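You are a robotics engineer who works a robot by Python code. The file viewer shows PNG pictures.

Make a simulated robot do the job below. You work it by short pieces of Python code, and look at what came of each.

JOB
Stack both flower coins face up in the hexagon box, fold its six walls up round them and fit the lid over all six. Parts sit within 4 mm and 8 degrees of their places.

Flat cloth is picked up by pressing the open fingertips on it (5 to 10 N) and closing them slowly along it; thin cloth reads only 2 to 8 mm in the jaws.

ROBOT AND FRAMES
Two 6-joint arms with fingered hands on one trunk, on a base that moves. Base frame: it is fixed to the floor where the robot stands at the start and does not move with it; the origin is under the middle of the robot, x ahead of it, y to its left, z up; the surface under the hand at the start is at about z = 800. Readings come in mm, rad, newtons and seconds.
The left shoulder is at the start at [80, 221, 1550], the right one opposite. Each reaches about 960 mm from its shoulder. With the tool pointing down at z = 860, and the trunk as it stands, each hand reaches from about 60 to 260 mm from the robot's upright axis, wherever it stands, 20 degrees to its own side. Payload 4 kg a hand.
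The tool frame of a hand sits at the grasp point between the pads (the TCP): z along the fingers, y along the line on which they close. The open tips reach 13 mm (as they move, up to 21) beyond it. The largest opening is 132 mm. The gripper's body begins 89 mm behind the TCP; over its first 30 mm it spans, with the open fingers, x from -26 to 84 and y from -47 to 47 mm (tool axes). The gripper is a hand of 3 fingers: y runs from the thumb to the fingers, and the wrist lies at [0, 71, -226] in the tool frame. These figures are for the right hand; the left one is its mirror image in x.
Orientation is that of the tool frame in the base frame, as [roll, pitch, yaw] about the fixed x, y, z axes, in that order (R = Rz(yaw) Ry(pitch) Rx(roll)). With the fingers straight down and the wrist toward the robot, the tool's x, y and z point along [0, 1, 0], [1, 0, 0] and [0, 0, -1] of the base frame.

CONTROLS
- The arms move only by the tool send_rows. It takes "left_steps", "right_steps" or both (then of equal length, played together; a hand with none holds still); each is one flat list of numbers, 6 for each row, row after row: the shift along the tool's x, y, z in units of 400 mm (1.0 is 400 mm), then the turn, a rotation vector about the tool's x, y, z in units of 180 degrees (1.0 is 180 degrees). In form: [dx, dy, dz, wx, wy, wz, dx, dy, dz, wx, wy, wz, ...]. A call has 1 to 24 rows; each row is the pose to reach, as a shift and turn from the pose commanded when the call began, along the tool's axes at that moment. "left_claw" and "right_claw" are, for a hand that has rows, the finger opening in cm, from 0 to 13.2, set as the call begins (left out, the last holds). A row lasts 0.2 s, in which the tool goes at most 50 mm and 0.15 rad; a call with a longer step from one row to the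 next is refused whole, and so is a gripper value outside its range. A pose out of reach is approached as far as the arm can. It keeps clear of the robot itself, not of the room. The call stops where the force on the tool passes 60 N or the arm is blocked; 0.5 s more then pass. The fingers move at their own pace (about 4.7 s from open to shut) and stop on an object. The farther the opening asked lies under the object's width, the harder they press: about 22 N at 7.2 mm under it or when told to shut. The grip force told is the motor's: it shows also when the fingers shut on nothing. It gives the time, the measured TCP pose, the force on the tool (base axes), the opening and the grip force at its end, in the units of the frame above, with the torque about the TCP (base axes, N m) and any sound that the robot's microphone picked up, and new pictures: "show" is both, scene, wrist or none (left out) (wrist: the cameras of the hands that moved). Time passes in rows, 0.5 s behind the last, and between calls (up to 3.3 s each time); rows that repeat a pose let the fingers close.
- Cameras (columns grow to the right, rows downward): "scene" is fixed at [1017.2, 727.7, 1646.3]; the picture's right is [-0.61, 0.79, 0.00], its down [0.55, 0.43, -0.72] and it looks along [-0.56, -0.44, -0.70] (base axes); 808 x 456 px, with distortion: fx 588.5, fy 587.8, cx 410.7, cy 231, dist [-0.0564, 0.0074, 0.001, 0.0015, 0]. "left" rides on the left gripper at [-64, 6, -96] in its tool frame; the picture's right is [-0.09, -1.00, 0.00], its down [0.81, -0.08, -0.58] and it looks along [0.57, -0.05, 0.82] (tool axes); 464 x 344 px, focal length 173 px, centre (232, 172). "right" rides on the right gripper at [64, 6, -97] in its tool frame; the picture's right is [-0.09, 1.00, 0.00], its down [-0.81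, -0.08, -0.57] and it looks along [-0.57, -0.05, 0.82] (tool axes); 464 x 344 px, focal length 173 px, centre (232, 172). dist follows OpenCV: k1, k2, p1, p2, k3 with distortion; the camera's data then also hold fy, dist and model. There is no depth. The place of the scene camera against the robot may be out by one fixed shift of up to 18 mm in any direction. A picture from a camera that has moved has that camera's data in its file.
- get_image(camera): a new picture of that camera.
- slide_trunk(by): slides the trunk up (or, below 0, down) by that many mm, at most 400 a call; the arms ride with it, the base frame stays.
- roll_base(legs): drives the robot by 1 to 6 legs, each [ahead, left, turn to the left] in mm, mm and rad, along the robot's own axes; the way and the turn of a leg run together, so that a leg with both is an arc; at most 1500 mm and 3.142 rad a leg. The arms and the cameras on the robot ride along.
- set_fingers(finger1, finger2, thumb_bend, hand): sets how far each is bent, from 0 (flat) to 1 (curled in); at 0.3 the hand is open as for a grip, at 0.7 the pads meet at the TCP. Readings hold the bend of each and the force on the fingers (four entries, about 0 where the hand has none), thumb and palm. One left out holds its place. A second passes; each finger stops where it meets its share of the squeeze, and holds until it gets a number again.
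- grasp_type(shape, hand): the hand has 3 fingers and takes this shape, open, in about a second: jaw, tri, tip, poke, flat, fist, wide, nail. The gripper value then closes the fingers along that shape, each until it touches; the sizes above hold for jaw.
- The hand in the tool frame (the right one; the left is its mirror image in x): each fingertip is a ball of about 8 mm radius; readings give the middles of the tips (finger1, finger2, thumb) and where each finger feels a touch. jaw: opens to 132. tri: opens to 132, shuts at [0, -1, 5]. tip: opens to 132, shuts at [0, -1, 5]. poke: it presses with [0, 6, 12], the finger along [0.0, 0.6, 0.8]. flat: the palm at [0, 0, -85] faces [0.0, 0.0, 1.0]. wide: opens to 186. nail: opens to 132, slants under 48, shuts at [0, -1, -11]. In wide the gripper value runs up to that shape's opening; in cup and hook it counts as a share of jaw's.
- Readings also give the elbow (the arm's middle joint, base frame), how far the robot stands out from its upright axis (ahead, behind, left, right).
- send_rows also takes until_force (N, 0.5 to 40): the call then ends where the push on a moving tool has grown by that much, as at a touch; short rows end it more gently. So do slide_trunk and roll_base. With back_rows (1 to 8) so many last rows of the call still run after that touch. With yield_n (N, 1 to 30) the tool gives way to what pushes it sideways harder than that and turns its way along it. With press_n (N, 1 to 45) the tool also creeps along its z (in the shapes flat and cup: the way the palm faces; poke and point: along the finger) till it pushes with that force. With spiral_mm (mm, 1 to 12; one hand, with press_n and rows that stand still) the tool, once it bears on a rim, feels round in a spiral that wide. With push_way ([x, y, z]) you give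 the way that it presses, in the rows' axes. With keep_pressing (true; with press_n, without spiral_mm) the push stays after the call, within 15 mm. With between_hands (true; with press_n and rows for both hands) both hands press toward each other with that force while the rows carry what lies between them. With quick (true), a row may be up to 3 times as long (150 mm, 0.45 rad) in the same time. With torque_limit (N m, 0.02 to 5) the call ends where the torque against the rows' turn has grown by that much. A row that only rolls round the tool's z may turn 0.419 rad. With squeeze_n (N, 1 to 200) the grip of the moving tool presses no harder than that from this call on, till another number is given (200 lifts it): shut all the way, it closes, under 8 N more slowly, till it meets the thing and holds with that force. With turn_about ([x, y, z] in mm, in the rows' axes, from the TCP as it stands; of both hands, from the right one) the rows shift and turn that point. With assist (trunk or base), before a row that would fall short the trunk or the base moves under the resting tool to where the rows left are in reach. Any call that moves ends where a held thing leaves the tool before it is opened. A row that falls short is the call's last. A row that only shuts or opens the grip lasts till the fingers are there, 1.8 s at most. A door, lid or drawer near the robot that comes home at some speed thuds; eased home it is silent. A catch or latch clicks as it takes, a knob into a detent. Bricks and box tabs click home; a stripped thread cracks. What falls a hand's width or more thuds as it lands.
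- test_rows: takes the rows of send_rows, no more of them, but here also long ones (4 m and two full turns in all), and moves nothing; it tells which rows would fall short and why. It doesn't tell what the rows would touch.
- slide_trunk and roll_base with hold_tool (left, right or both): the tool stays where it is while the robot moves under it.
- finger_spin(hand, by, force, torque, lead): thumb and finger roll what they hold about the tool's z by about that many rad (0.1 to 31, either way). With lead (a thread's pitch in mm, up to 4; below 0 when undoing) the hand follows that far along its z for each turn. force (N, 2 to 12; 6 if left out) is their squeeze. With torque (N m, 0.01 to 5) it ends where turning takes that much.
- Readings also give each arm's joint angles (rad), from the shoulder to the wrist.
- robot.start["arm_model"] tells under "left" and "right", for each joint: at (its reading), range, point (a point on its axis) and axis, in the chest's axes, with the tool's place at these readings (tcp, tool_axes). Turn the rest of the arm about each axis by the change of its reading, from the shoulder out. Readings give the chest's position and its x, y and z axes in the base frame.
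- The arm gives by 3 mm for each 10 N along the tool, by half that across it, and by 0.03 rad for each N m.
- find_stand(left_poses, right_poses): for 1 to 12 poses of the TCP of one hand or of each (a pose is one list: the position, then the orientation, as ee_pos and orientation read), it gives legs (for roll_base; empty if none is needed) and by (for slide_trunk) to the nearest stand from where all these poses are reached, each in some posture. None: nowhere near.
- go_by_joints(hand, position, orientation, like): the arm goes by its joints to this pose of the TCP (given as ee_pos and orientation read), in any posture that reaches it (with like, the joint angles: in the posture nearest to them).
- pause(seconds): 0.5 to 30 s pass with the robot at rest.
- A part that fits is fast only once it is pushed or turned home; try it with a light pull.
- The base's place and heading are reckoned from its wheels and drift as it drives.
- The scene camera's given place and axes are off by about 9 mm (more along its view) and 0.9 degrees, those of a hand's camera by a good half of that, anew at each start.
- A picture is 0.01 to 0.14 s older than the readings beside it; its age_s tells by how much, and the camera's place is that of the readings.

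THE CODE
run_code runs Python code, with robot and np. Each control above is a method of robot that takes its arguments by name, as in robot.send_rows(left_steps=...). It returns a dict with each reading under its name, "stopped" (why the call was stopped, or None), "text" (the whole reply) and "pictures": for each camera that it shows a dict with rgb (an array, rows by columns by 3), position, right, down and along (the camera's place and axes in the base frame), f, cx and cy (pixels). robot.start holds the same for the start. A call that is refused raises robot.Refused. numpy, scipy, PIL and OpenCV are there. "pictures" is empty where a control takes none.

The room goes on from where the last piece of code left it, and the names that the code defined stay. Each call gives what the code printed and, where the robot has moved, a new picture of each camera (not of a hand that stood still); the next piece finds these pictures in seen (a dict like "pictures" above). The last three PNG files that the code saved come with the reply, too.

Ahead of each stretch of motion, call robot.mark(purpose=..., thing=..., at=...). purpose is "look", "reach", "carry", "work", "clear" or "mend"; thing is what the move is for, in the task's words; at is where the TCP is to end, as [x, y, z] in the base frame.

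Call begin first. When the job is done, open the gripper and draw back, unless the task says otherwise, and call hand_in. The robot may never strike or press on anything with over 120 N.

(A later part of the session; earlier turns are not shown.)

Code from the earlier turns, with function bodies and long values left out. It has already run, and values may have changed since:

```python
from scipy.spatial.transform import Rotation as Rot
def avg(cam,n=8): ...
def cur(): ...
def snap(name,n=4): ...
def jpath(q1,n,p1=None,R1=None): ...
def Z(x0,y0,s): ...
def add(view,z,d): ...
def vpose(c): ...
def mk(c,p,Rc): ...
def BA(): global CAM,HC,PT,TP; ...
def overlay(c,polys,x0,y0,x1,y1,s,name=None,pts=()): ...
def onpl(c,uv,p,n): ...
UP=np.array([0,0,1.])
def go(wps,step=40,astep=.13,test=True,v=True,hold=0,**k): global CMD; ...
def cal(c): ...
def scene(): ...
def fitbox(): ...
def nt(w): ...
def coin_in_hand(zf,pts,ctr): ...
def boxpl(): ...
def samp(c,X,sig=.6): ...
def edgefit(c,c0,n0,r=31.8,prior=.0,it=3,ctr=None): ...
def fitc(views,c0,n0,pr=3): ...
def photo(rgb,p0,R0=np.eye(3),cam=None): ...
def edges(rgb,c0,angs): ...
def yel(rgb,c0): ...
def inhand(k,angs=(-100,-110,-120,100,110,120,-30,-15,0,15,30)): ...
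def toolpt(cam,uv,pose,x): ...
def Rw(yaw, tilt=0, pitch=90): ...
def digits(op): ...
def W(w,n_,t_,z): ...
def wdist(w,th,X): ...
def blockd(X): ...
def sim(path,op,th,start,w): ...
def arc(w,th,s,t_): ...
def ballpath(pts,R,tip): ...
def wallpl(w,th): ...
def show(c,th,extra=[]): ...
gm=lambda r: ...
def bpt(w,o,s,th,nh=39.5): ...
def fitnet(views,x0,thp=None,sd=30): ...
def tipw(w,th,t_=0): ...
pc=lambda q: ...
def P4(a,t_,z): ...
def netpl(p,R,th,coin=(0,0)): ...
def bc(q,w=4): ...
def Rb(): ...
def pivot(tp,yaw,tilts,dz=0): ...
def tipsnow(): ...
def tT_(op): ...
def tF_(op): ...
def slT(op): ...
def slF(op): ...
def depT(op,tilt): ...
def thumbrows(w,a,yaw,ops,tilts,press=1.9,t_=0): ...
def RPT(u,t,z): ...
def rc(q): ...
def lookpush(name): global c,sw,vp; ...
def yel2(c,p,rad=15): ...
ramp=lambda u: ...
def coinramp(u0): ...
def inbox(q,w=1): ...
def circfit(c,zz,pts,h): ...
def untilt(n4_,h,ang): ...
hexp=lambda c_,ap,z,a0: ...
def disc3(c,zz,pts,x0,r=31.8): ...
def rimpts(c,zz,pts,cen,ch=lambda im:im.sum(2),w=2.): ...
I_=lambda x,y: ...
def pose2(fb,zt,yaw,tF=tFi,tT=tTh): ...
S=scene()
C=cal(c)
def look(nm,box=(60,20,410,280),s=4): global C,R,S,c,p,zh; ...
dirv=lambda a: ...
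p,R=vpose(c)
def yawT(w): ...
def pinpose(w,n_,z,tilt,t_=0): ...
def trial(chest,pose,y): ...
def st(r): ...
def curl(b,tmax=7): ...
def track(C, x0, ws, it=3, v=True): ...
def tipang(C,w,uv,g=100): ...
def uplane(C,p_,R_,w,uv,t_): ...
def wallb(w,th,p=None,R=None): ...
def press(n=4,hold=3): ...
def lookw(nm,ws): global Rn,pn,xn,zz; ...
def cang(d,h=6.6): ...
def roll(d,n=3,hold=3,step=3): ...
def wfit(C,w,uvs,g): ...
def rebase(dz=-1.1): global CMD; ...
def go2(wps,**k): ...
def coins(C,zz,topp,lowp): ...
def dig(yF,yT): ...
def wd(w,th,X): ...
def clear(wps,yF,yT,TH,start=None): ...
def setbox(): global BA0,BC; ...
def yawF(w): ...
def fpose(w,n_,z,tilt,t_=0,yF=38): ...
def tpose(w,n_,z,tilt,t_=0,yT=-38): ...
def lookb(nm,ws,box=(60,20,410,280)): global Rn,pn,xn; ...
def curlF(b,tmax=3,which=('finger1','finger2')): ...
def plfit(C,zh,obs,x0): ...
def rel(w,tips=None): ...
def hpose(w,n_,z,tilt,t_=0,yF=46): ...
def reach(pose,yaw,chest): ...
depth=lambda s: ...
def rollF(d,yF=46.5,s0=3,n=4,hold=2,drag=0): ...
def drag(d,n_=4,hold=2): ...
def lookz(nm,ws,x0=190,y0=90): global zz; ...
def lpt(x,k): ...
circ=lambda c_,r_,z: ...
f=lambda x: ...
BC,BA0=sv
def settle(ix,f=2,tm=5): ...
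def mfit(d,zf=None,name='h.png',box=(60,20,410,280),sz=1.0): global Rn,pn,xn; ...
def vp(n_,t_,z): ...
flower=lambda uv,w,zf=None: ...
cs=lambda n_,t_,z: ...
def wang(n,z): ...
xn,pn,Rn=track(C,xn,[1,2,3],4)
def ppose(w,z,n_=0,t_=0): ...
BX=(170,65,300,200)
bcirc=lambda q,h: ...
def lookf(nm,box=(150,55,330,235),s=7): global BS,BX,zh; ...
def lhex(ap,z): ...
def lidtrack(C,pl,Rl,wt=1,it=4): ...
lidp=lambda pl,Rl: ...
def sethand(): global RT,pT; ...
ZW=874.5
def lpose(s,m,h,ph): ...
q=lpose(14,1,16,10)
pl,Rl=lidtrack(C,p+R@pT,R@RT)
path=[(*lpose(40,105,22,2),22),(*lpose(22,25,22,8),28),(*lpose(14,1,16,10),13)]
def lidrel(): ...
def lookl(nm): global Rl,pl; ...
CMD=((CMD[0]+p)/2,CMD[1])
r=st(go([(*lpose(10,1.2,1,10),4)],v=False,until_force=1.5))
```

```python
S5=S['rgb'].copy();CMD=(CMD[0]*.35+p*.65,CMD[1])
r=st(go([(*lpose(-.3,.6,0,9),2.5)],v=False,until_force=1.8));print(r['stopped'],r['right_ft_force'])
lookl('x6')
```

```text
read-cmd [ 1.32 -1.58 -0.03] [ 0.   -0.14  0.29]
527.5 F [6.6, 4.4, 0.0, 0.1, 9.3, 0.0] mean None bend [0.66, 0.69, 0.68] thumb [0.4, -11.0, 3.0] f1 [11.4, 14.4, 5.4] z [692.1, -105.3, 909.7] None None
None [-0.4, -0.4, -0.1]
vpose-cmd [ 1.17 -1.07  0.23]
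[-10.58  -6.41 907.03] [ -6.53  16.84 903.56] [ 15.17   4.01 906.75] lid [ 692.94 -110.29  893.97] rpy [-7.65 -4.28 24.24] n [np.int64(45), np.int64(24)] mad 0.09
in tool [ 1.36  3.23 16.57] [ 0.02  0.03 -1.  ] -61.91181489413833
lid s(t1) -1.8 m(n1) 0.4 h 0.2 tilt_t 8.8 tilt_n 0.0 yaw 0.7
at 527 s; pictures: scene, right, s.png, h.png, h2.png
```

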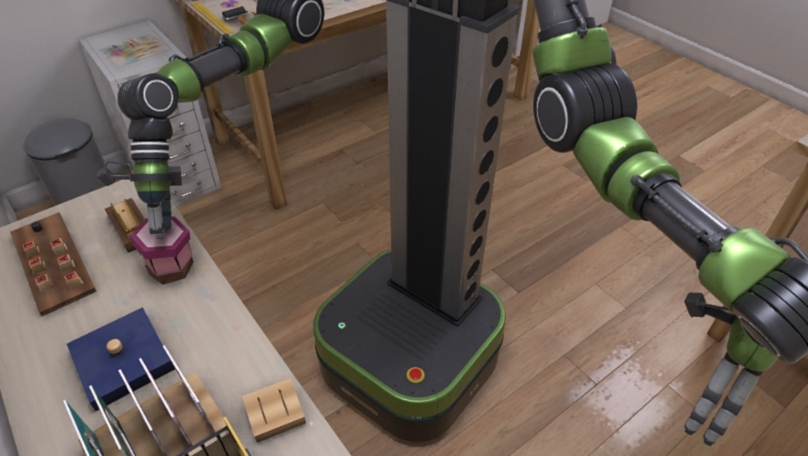

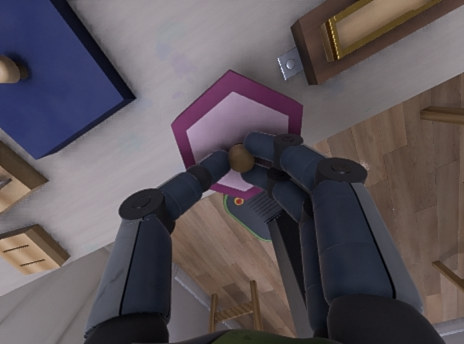

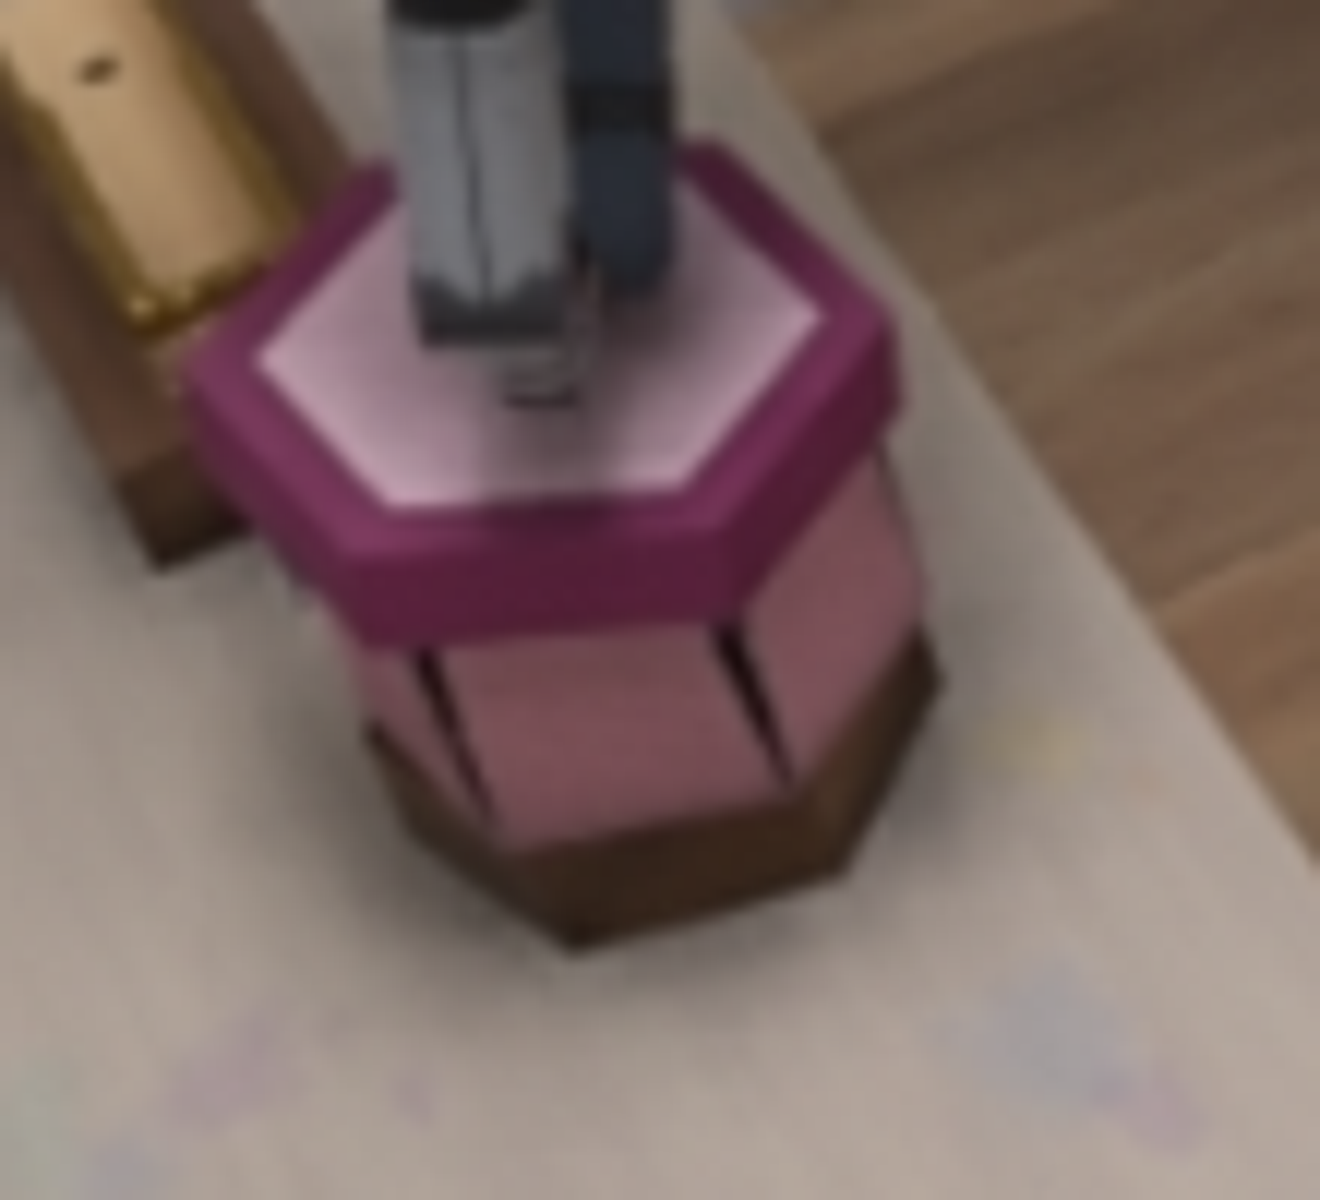

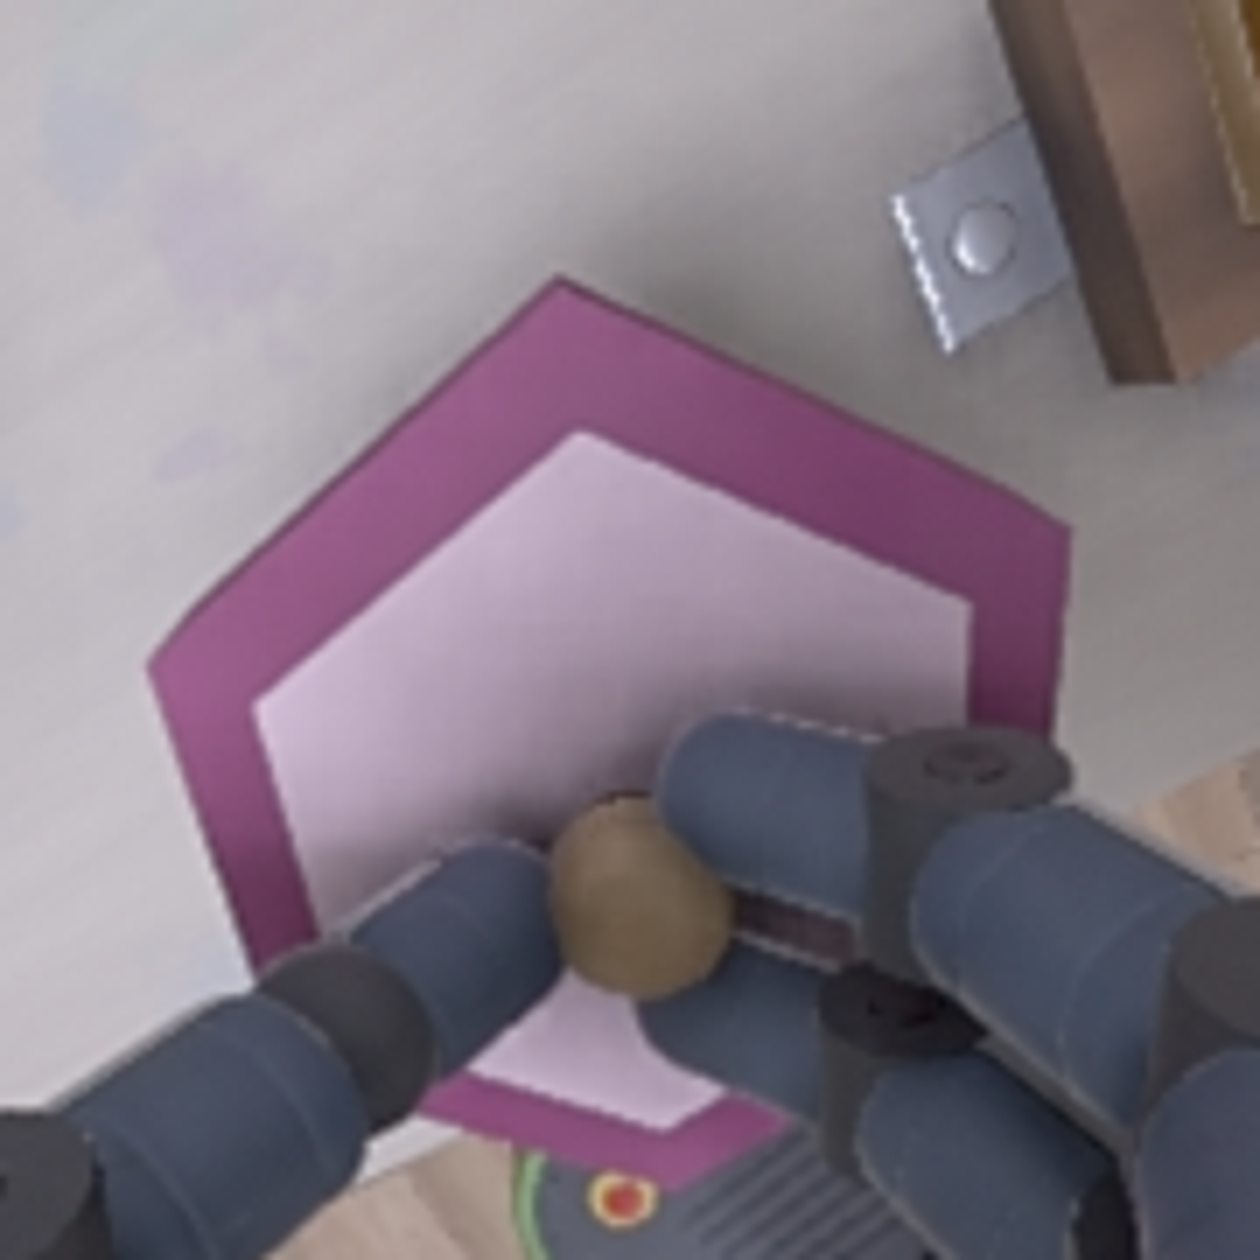

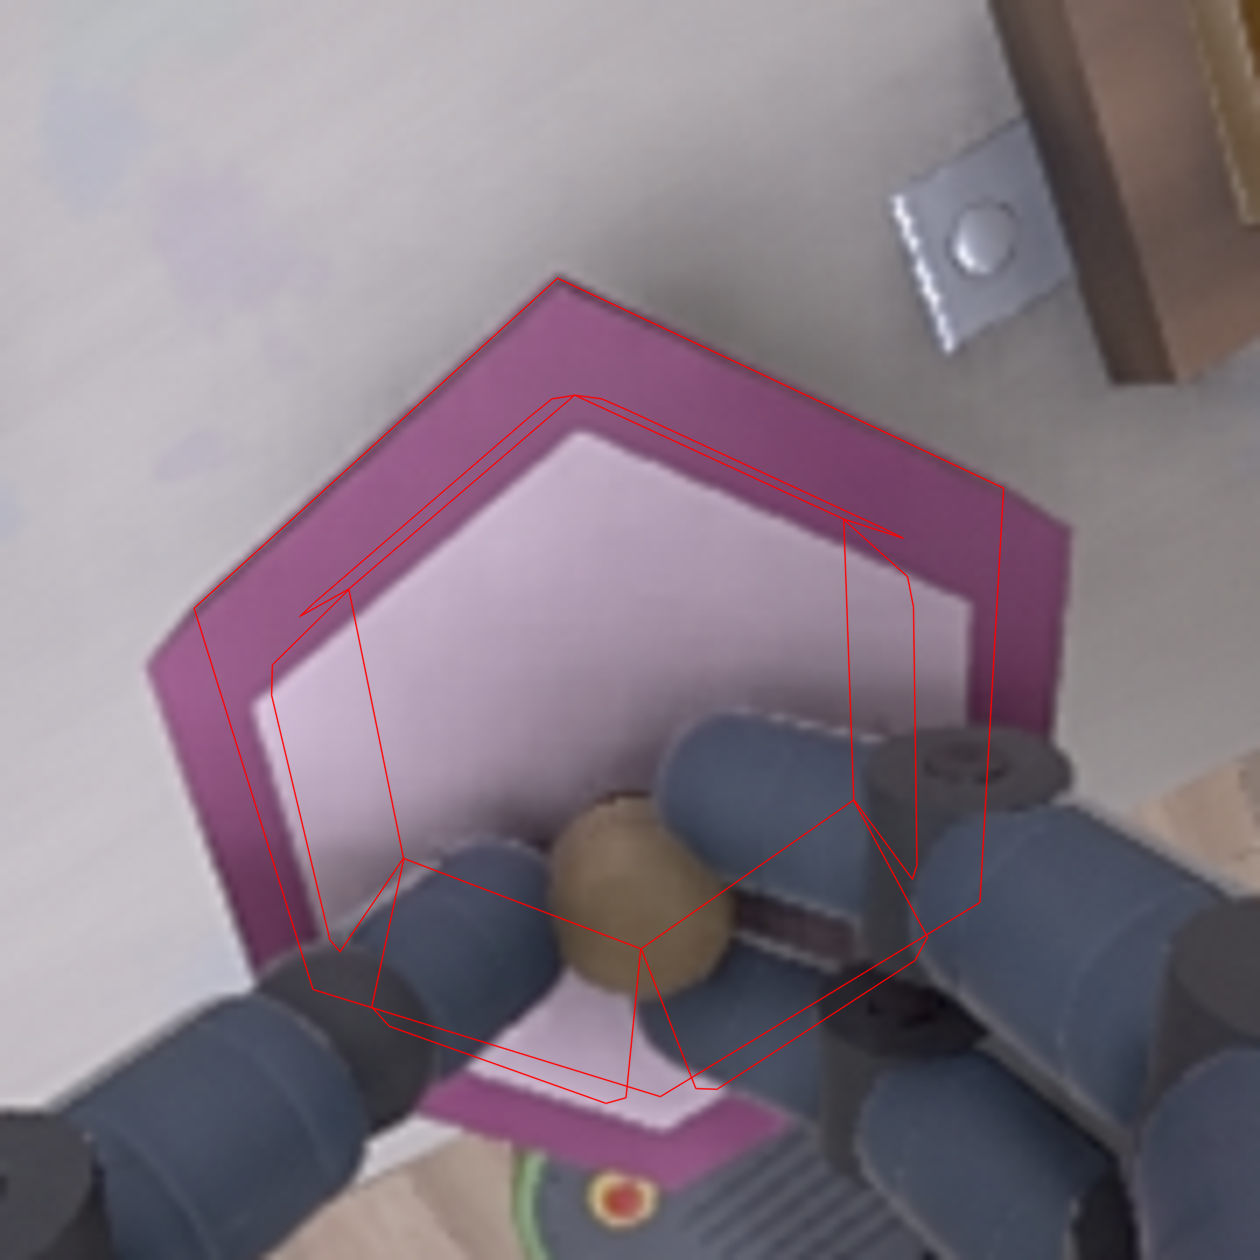

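```python
CMD=(CMD[0]*.4+p*.6,CMD[1])
r=st(go([(*lpose(-1,.5,-4,4.5),2),(*lpose(-.3,.3,-8,0),2),(*lpose(0,.2,-13,0),2)],astep=.04,v=False,until_force=1.8));print(r['stopped'],r['right_ft_force'],r.get('sound'))
lookl('x7')
```

```text
read-cmd [ 0.12  1.21 -1.52] [-0.18 -0.24  0.34]
529.7 F [6.6, 3.9, 0.0, 0.0, 8.8, 0.0] mean None bend [0.66, 0.69, 0.68] thumb [0.3, -10.3, 4.3] f1 [12.1, 13.9, 5.6] z [694.9, -106.0, 895.9] None None
None [-0.5, -0.5, -0.5] None
vpose-cmd [-0.22  0.95 -1.88]
[ -9.74  -9.54 890.72] [ -6.15  14.68 890.91] [ 14.8   1.6 890.9] lid [ 693.84 -110.3   879.  ] rpy [-0.88 -0.23 24.02] n [np.int64(45), np.int64(20)] mad 0.08
in tool [ 1.5   3.06 16.7 ] [ 0.01  0.03 -1.  ] -61.99487760644332
lid s(t1) 0.2 m(n1) 0.9 h -15.0 tilt_t 0.9 tilt_n 0.2 yaw 0.4
at 530 s; pictures: scene, right, s.png, h.png, h2.png
```

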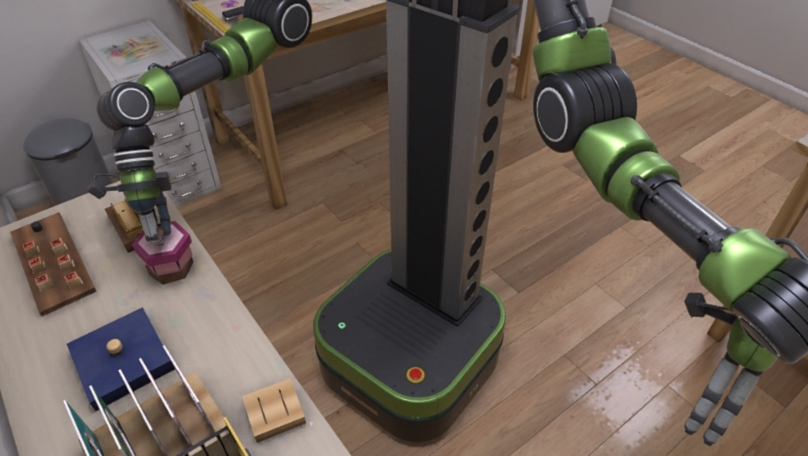

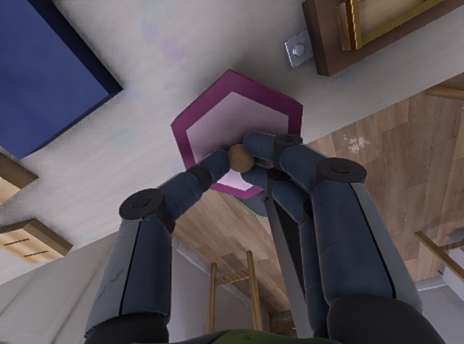

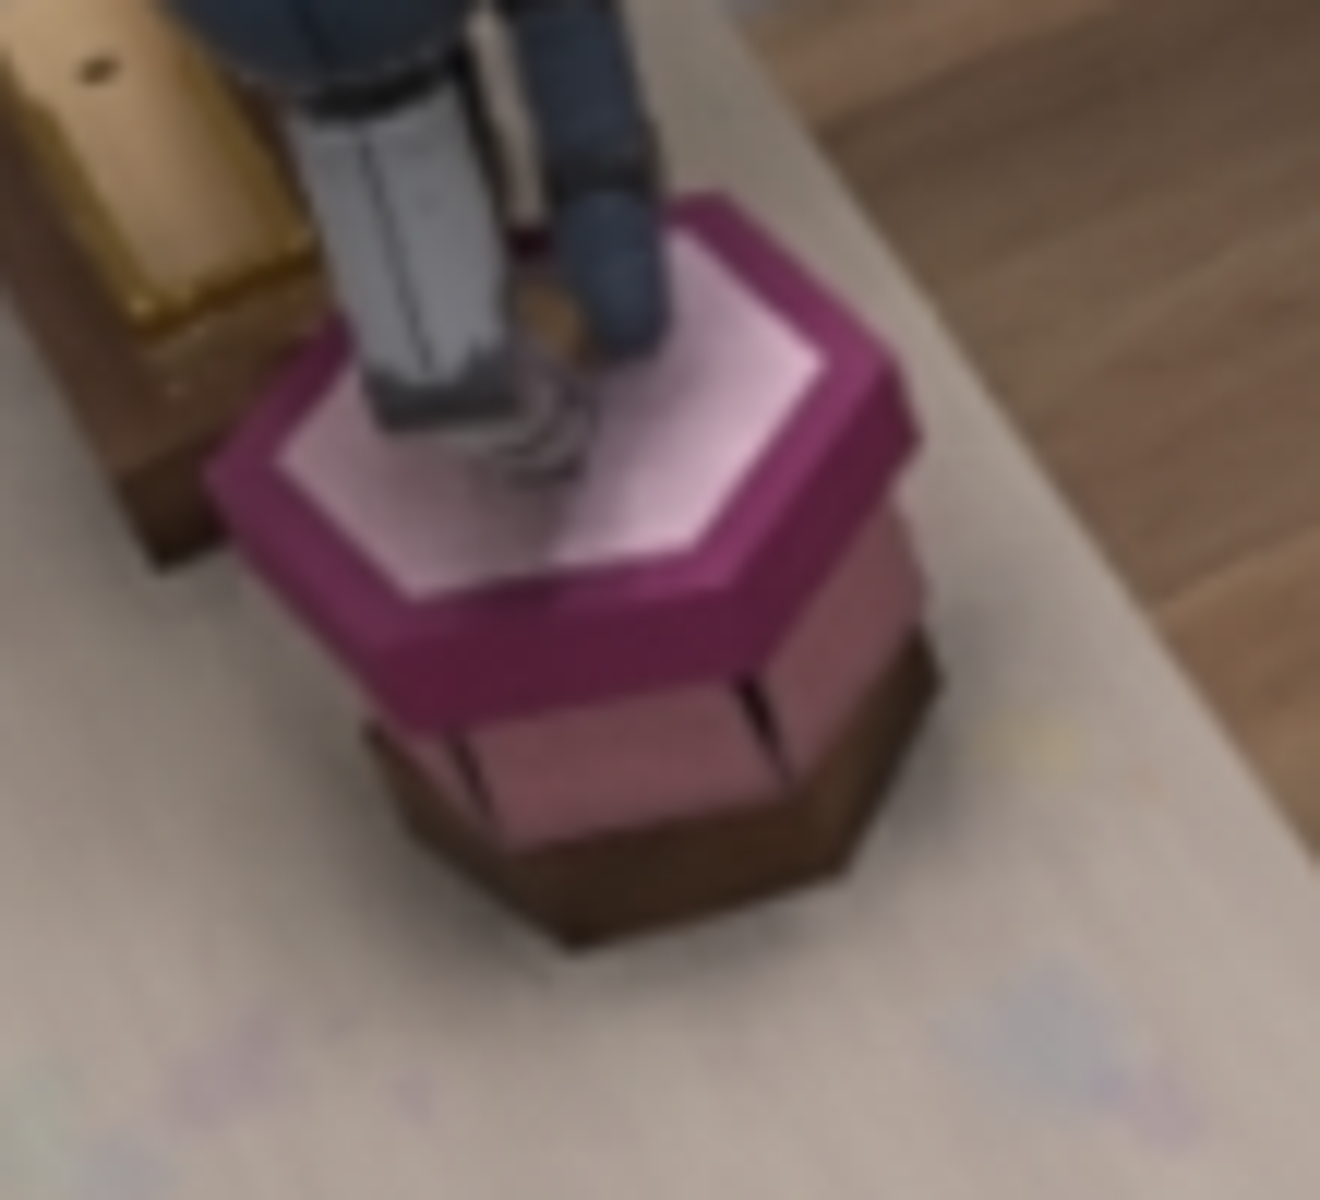

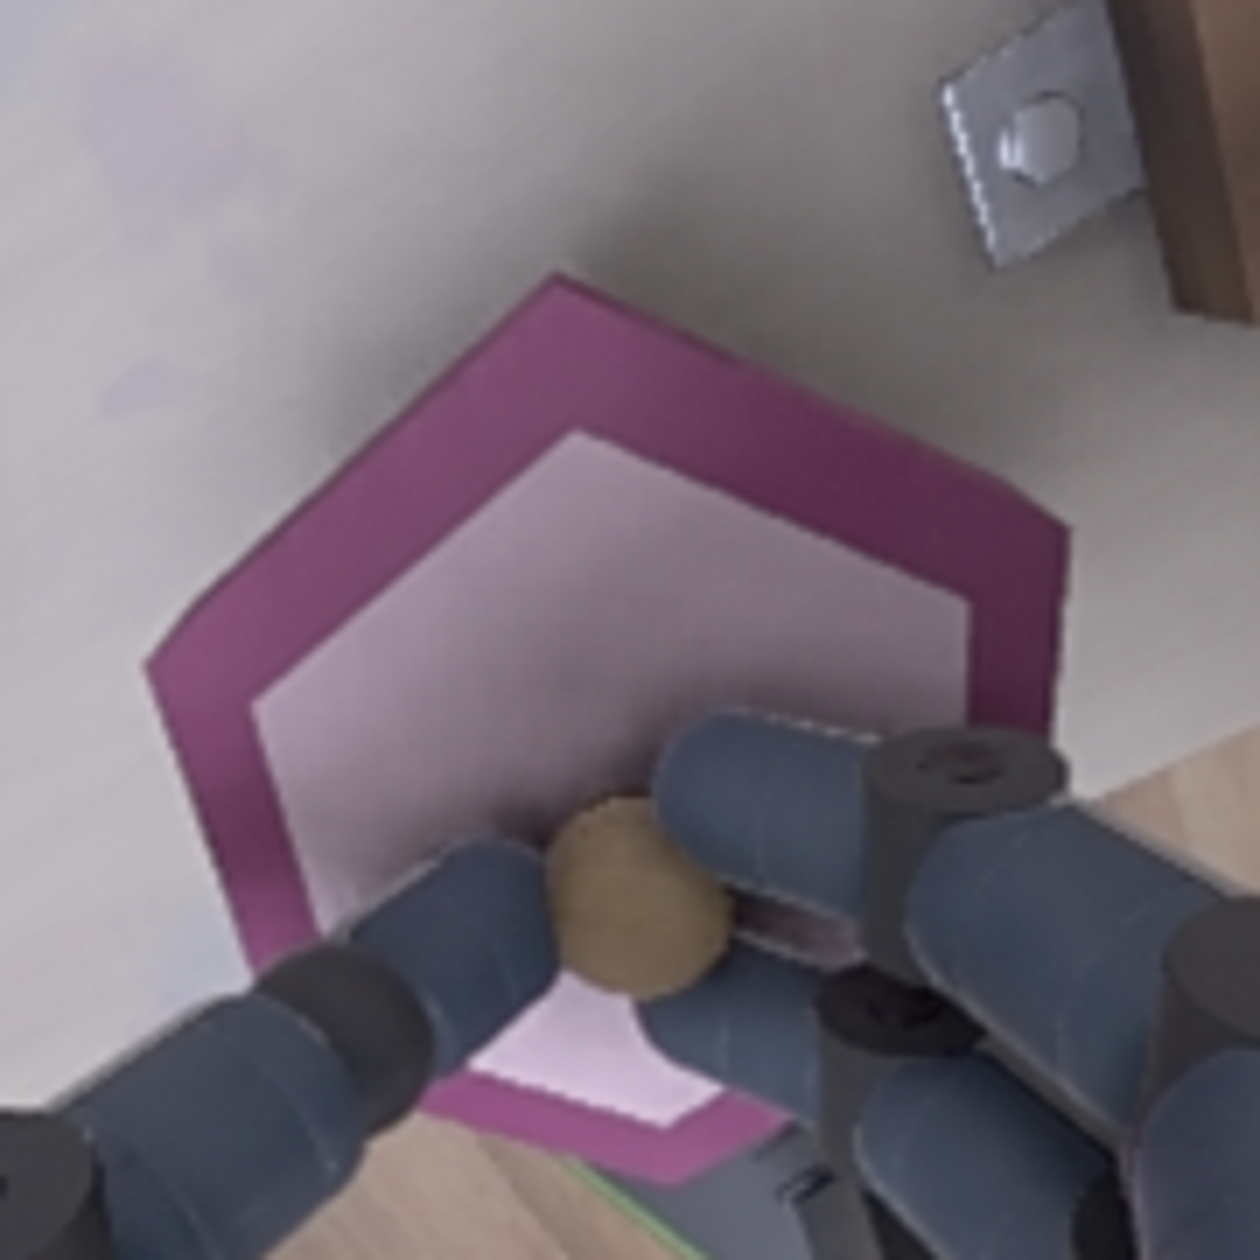

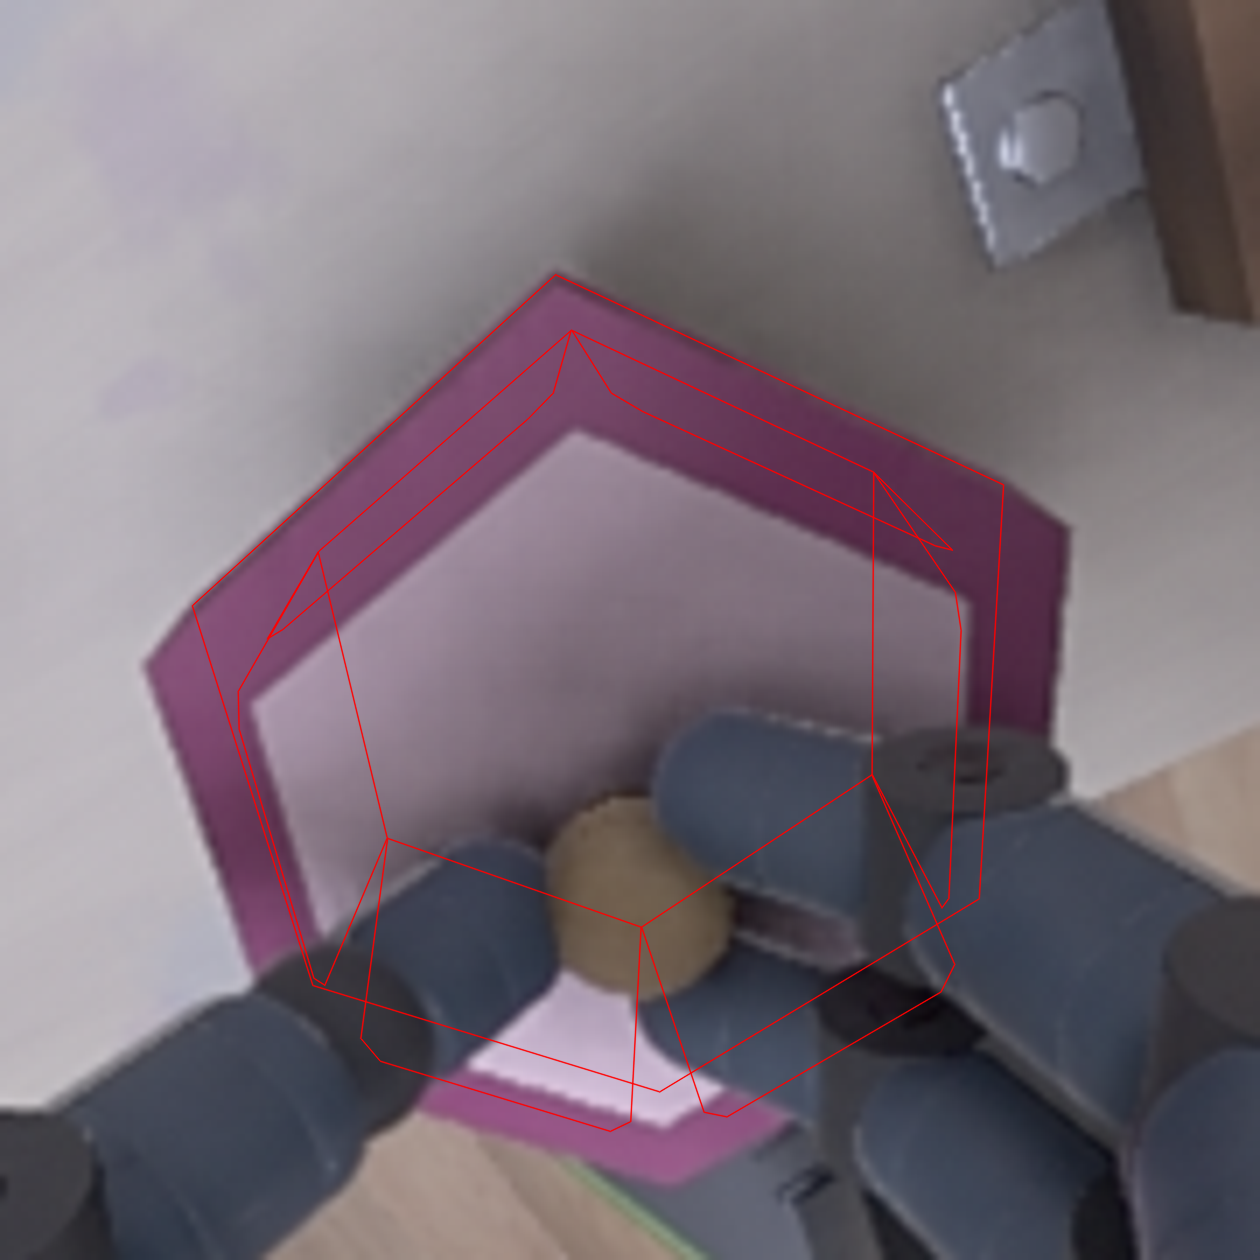

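```python
robot.mark(purpose='work',thing='lid',at=[float(x) for x in cur()[0]-UP*3])
r=st(go([(CMD[0]-UP*1.,None)],hold=6,v=False,press_n=6,push_way=(CMD[1].T@-UP).tolist()));print(r['stopped'],r['right_ft_force'],r['right_torque'],r.get('sound'));print(r['text'][:300])
lookl('x8')
```

```text
read-cmd [-0.58  0.81 -4.42] [-0.26 -0.25  0.4 ]
531.2 F [7.3, 4.6, 0.0, 0.1, 9.8, 0.0] mean [-0.28, 0.08, 4.74] bend [0.66, 0.69, 0.68] thumb [0.3, -10.3, 4.3] f1 [12.1, 13.9, 5.6] z [694.2, -106.4, 892.0] None None
None [-0.3, -0.1, 6.7] [0.01, 0.04, 0.0] None
time: 531.2
left_ee_pos: [472.7, 788.6, 995.0]
left_orientation: [-3.139, 0.002, 1.567]
left_ft_force: [0.3, -0.1, 0.3]
left_mean force: [-0.09, -0.09, -0.11]
left_torque: [-0.02, 0.0, 0.0]
left_opening: 132.1
left_gripper_force: 0.0
left_shape: jaw
left_bend: [0.3, 0.3, 0.3]
left_finger forces: [0.
vpose-cmd [-0.47  1.12 -4.54]
[ -9.74  -9.27 887.09] [ -5.09  14.33 887.21] [ 14.79   1.91 887.25] lid [ 693.44 -110.05  875.98] rpy [ 0.06 -0.18 24.23] n [np.int64(45), np.int64(28)] mad 0.1
in tool [ 1.32  3.12 16.06] [ 0.03  0.04 -1.  ] -62.137814852868814
lid s(t1) 0.9 m(n1) 1.0 h -18.0 tilt_t 0.0 tilt_n -0.2 yaw 0.6
at 531 s; pictures: scene, right, s.png, h.png, h2.png
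```

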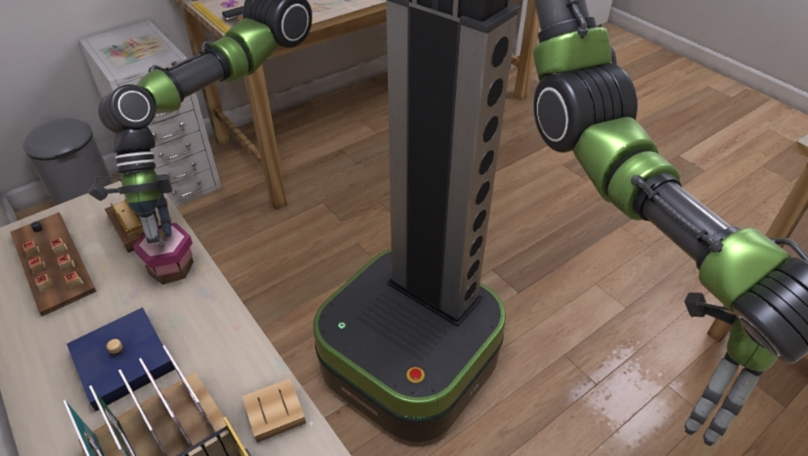

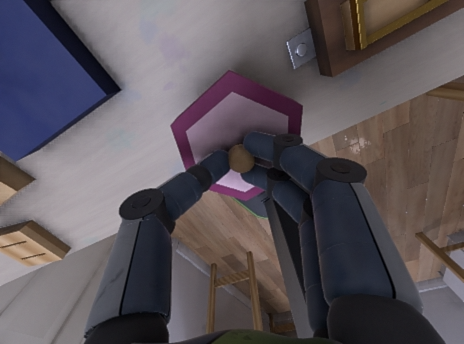

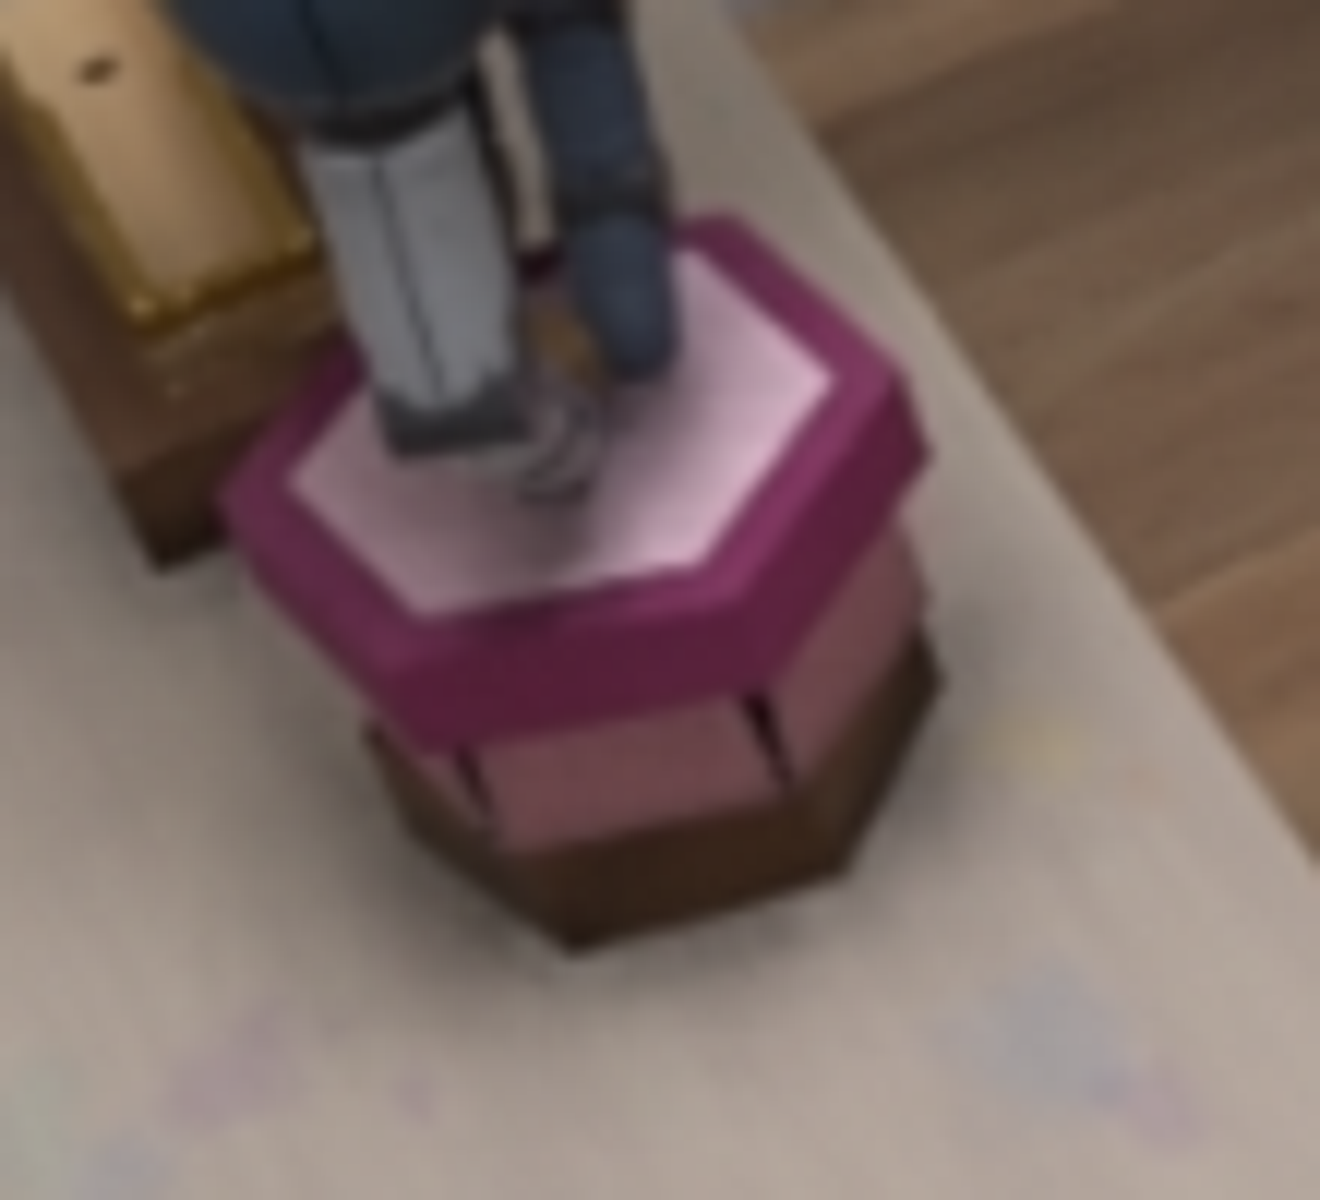

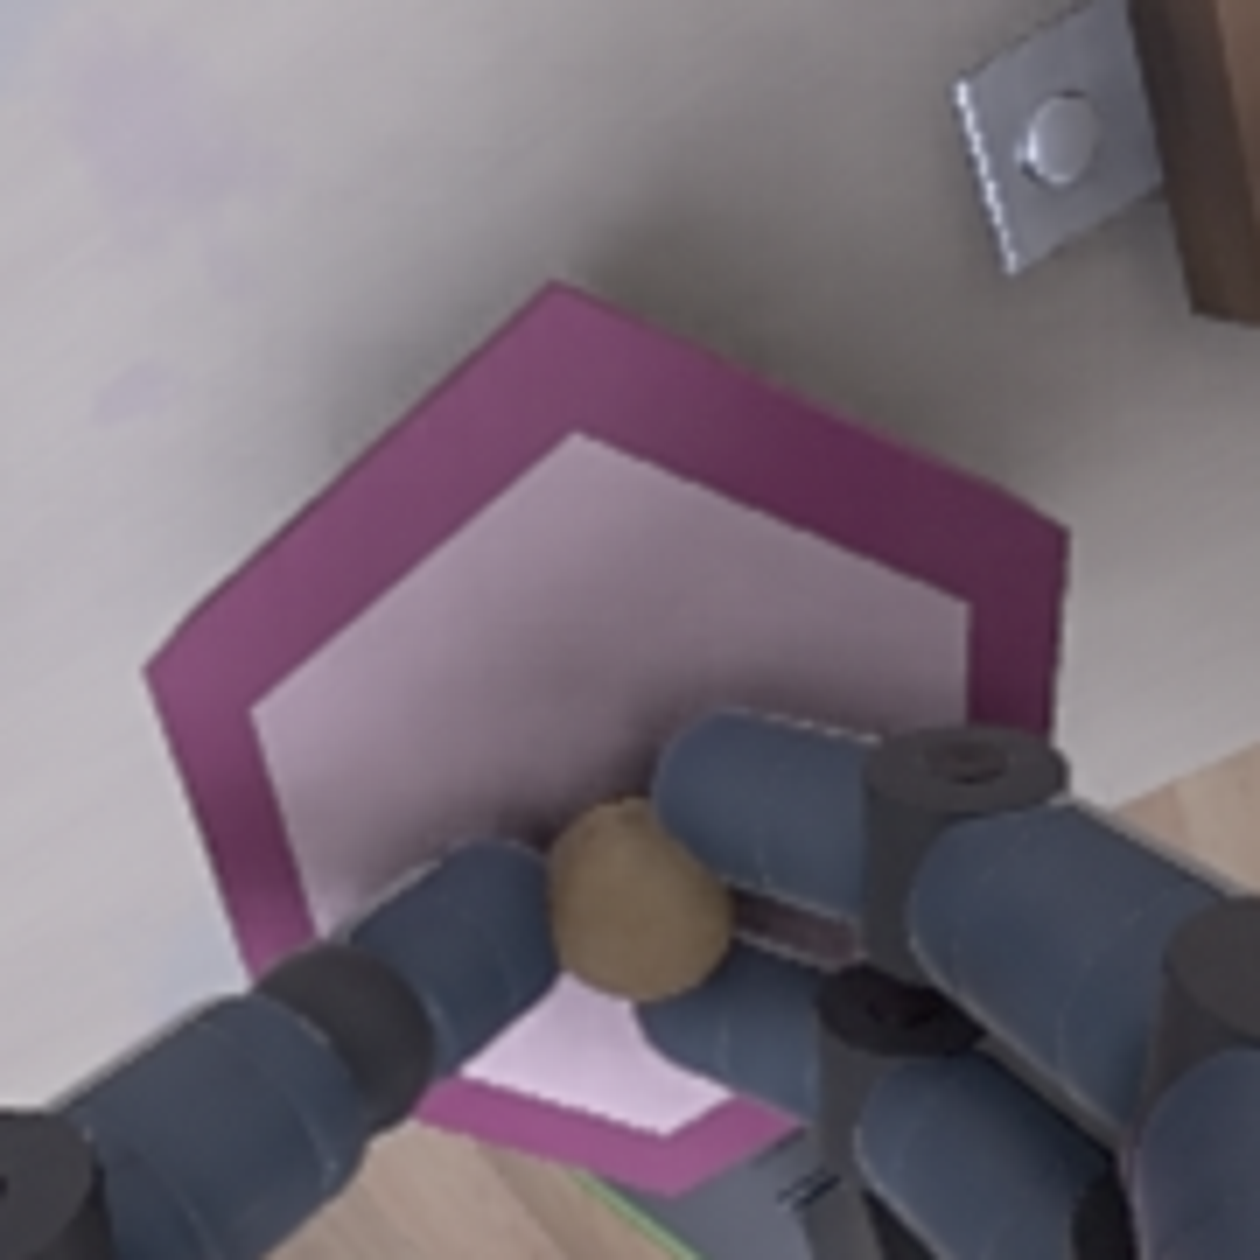

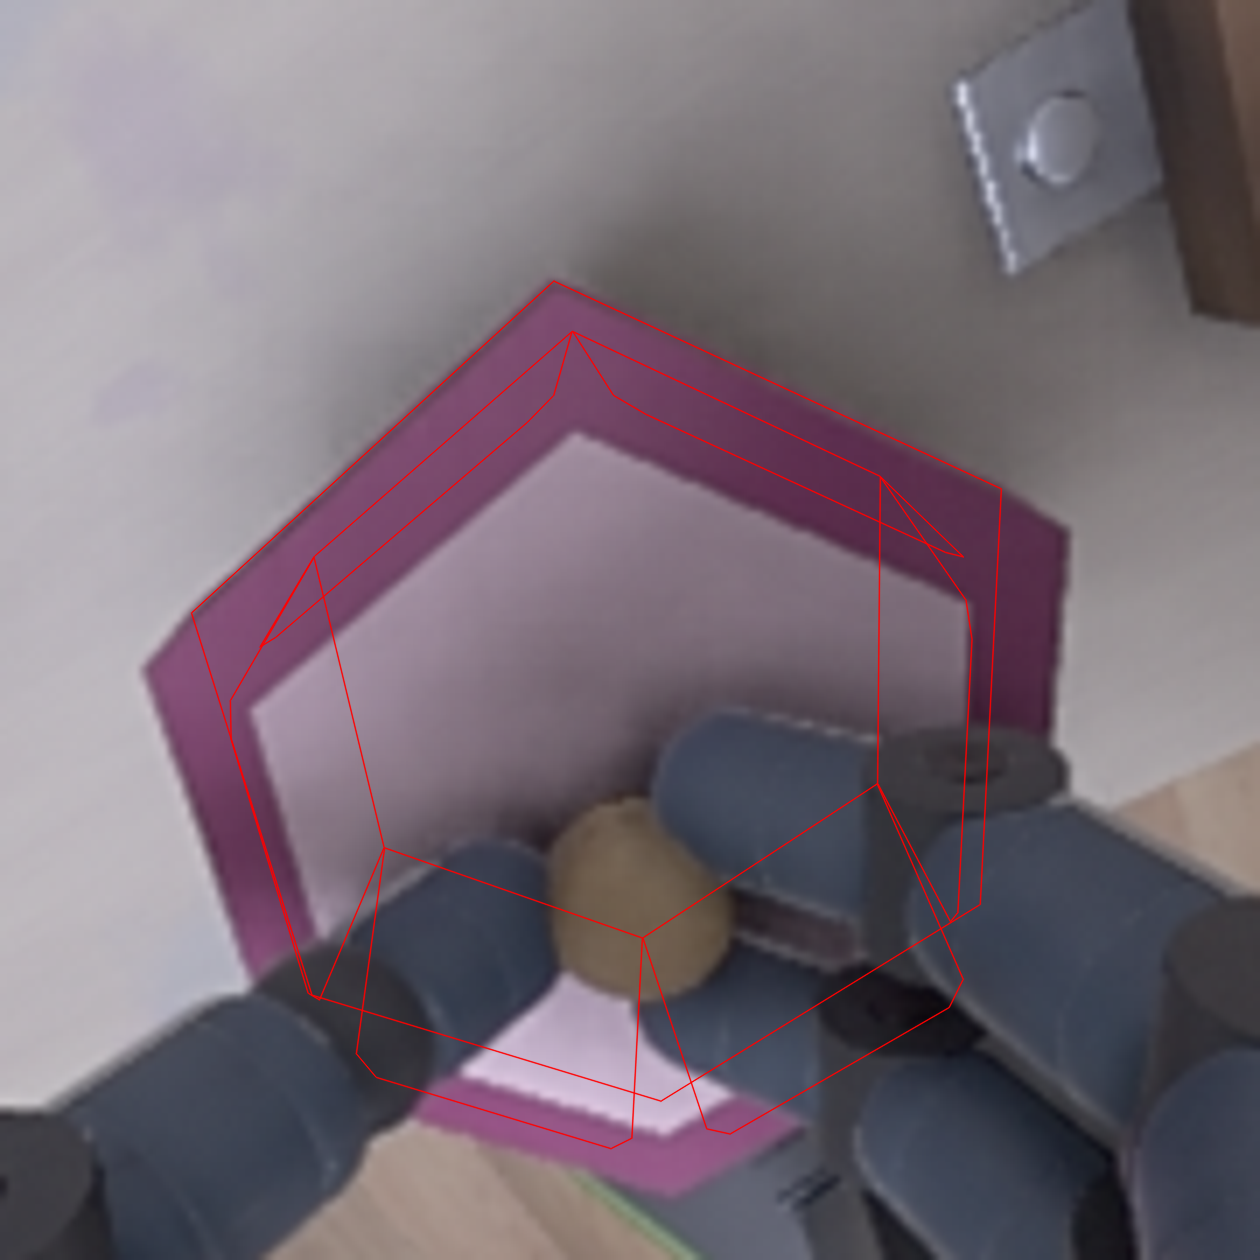

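```python
rebase(-1.5);endp=np.array([540,-170,965.])
robot.mark(purpose='clear',thing='lid',at=endp.tolist())
r=st(go([(CMD[0]+UP*1.3,None)],v=False,hold=2,right_claw=2.8));print(r['stopped'],r['right_opening'])
if r['right_opening']>20 and max(r['right_finger forces'])<.6:
    r=st(go([(CMD[0]+UP*12,None,12),(CMD[0]+UP*42,None,30)],v=False));print(r['stopped'])
    lookf('x9',(150,30,330,210),7);pl,Rl=lidtrack(C,pl,Rl,wt=0);lidrel()
    r=st(go([(endp,None,30)],v=False,right_claw=9));print(r['stopped'])
look('x10',(0,0,280,200),5)
```

```text
read-cmd [-0.41 -0.11 -0.98] [-0.04 -0.16  0.13]
532.4 F [0.0, 0.3, 0.0, 0.0, 2.9, 0.1] mean [-0.46, -0.19, 3.03] bend [0.61, 0.62, 0.59] thumb [-0.2, -25.6, 3.1] f1 [12.7, 22.0, 4.9] z [693.9, -106.2, 890.7] None None
None 32.6
vpose-cmd [-0.5  -0.14 -1.53]
[-18.24  -9.29 886.33] [-17.57  15.69 885.47] [ 29.73   2.32 886.2 ]
at 532 s; pictures: scene, right, s.png, h.png
```

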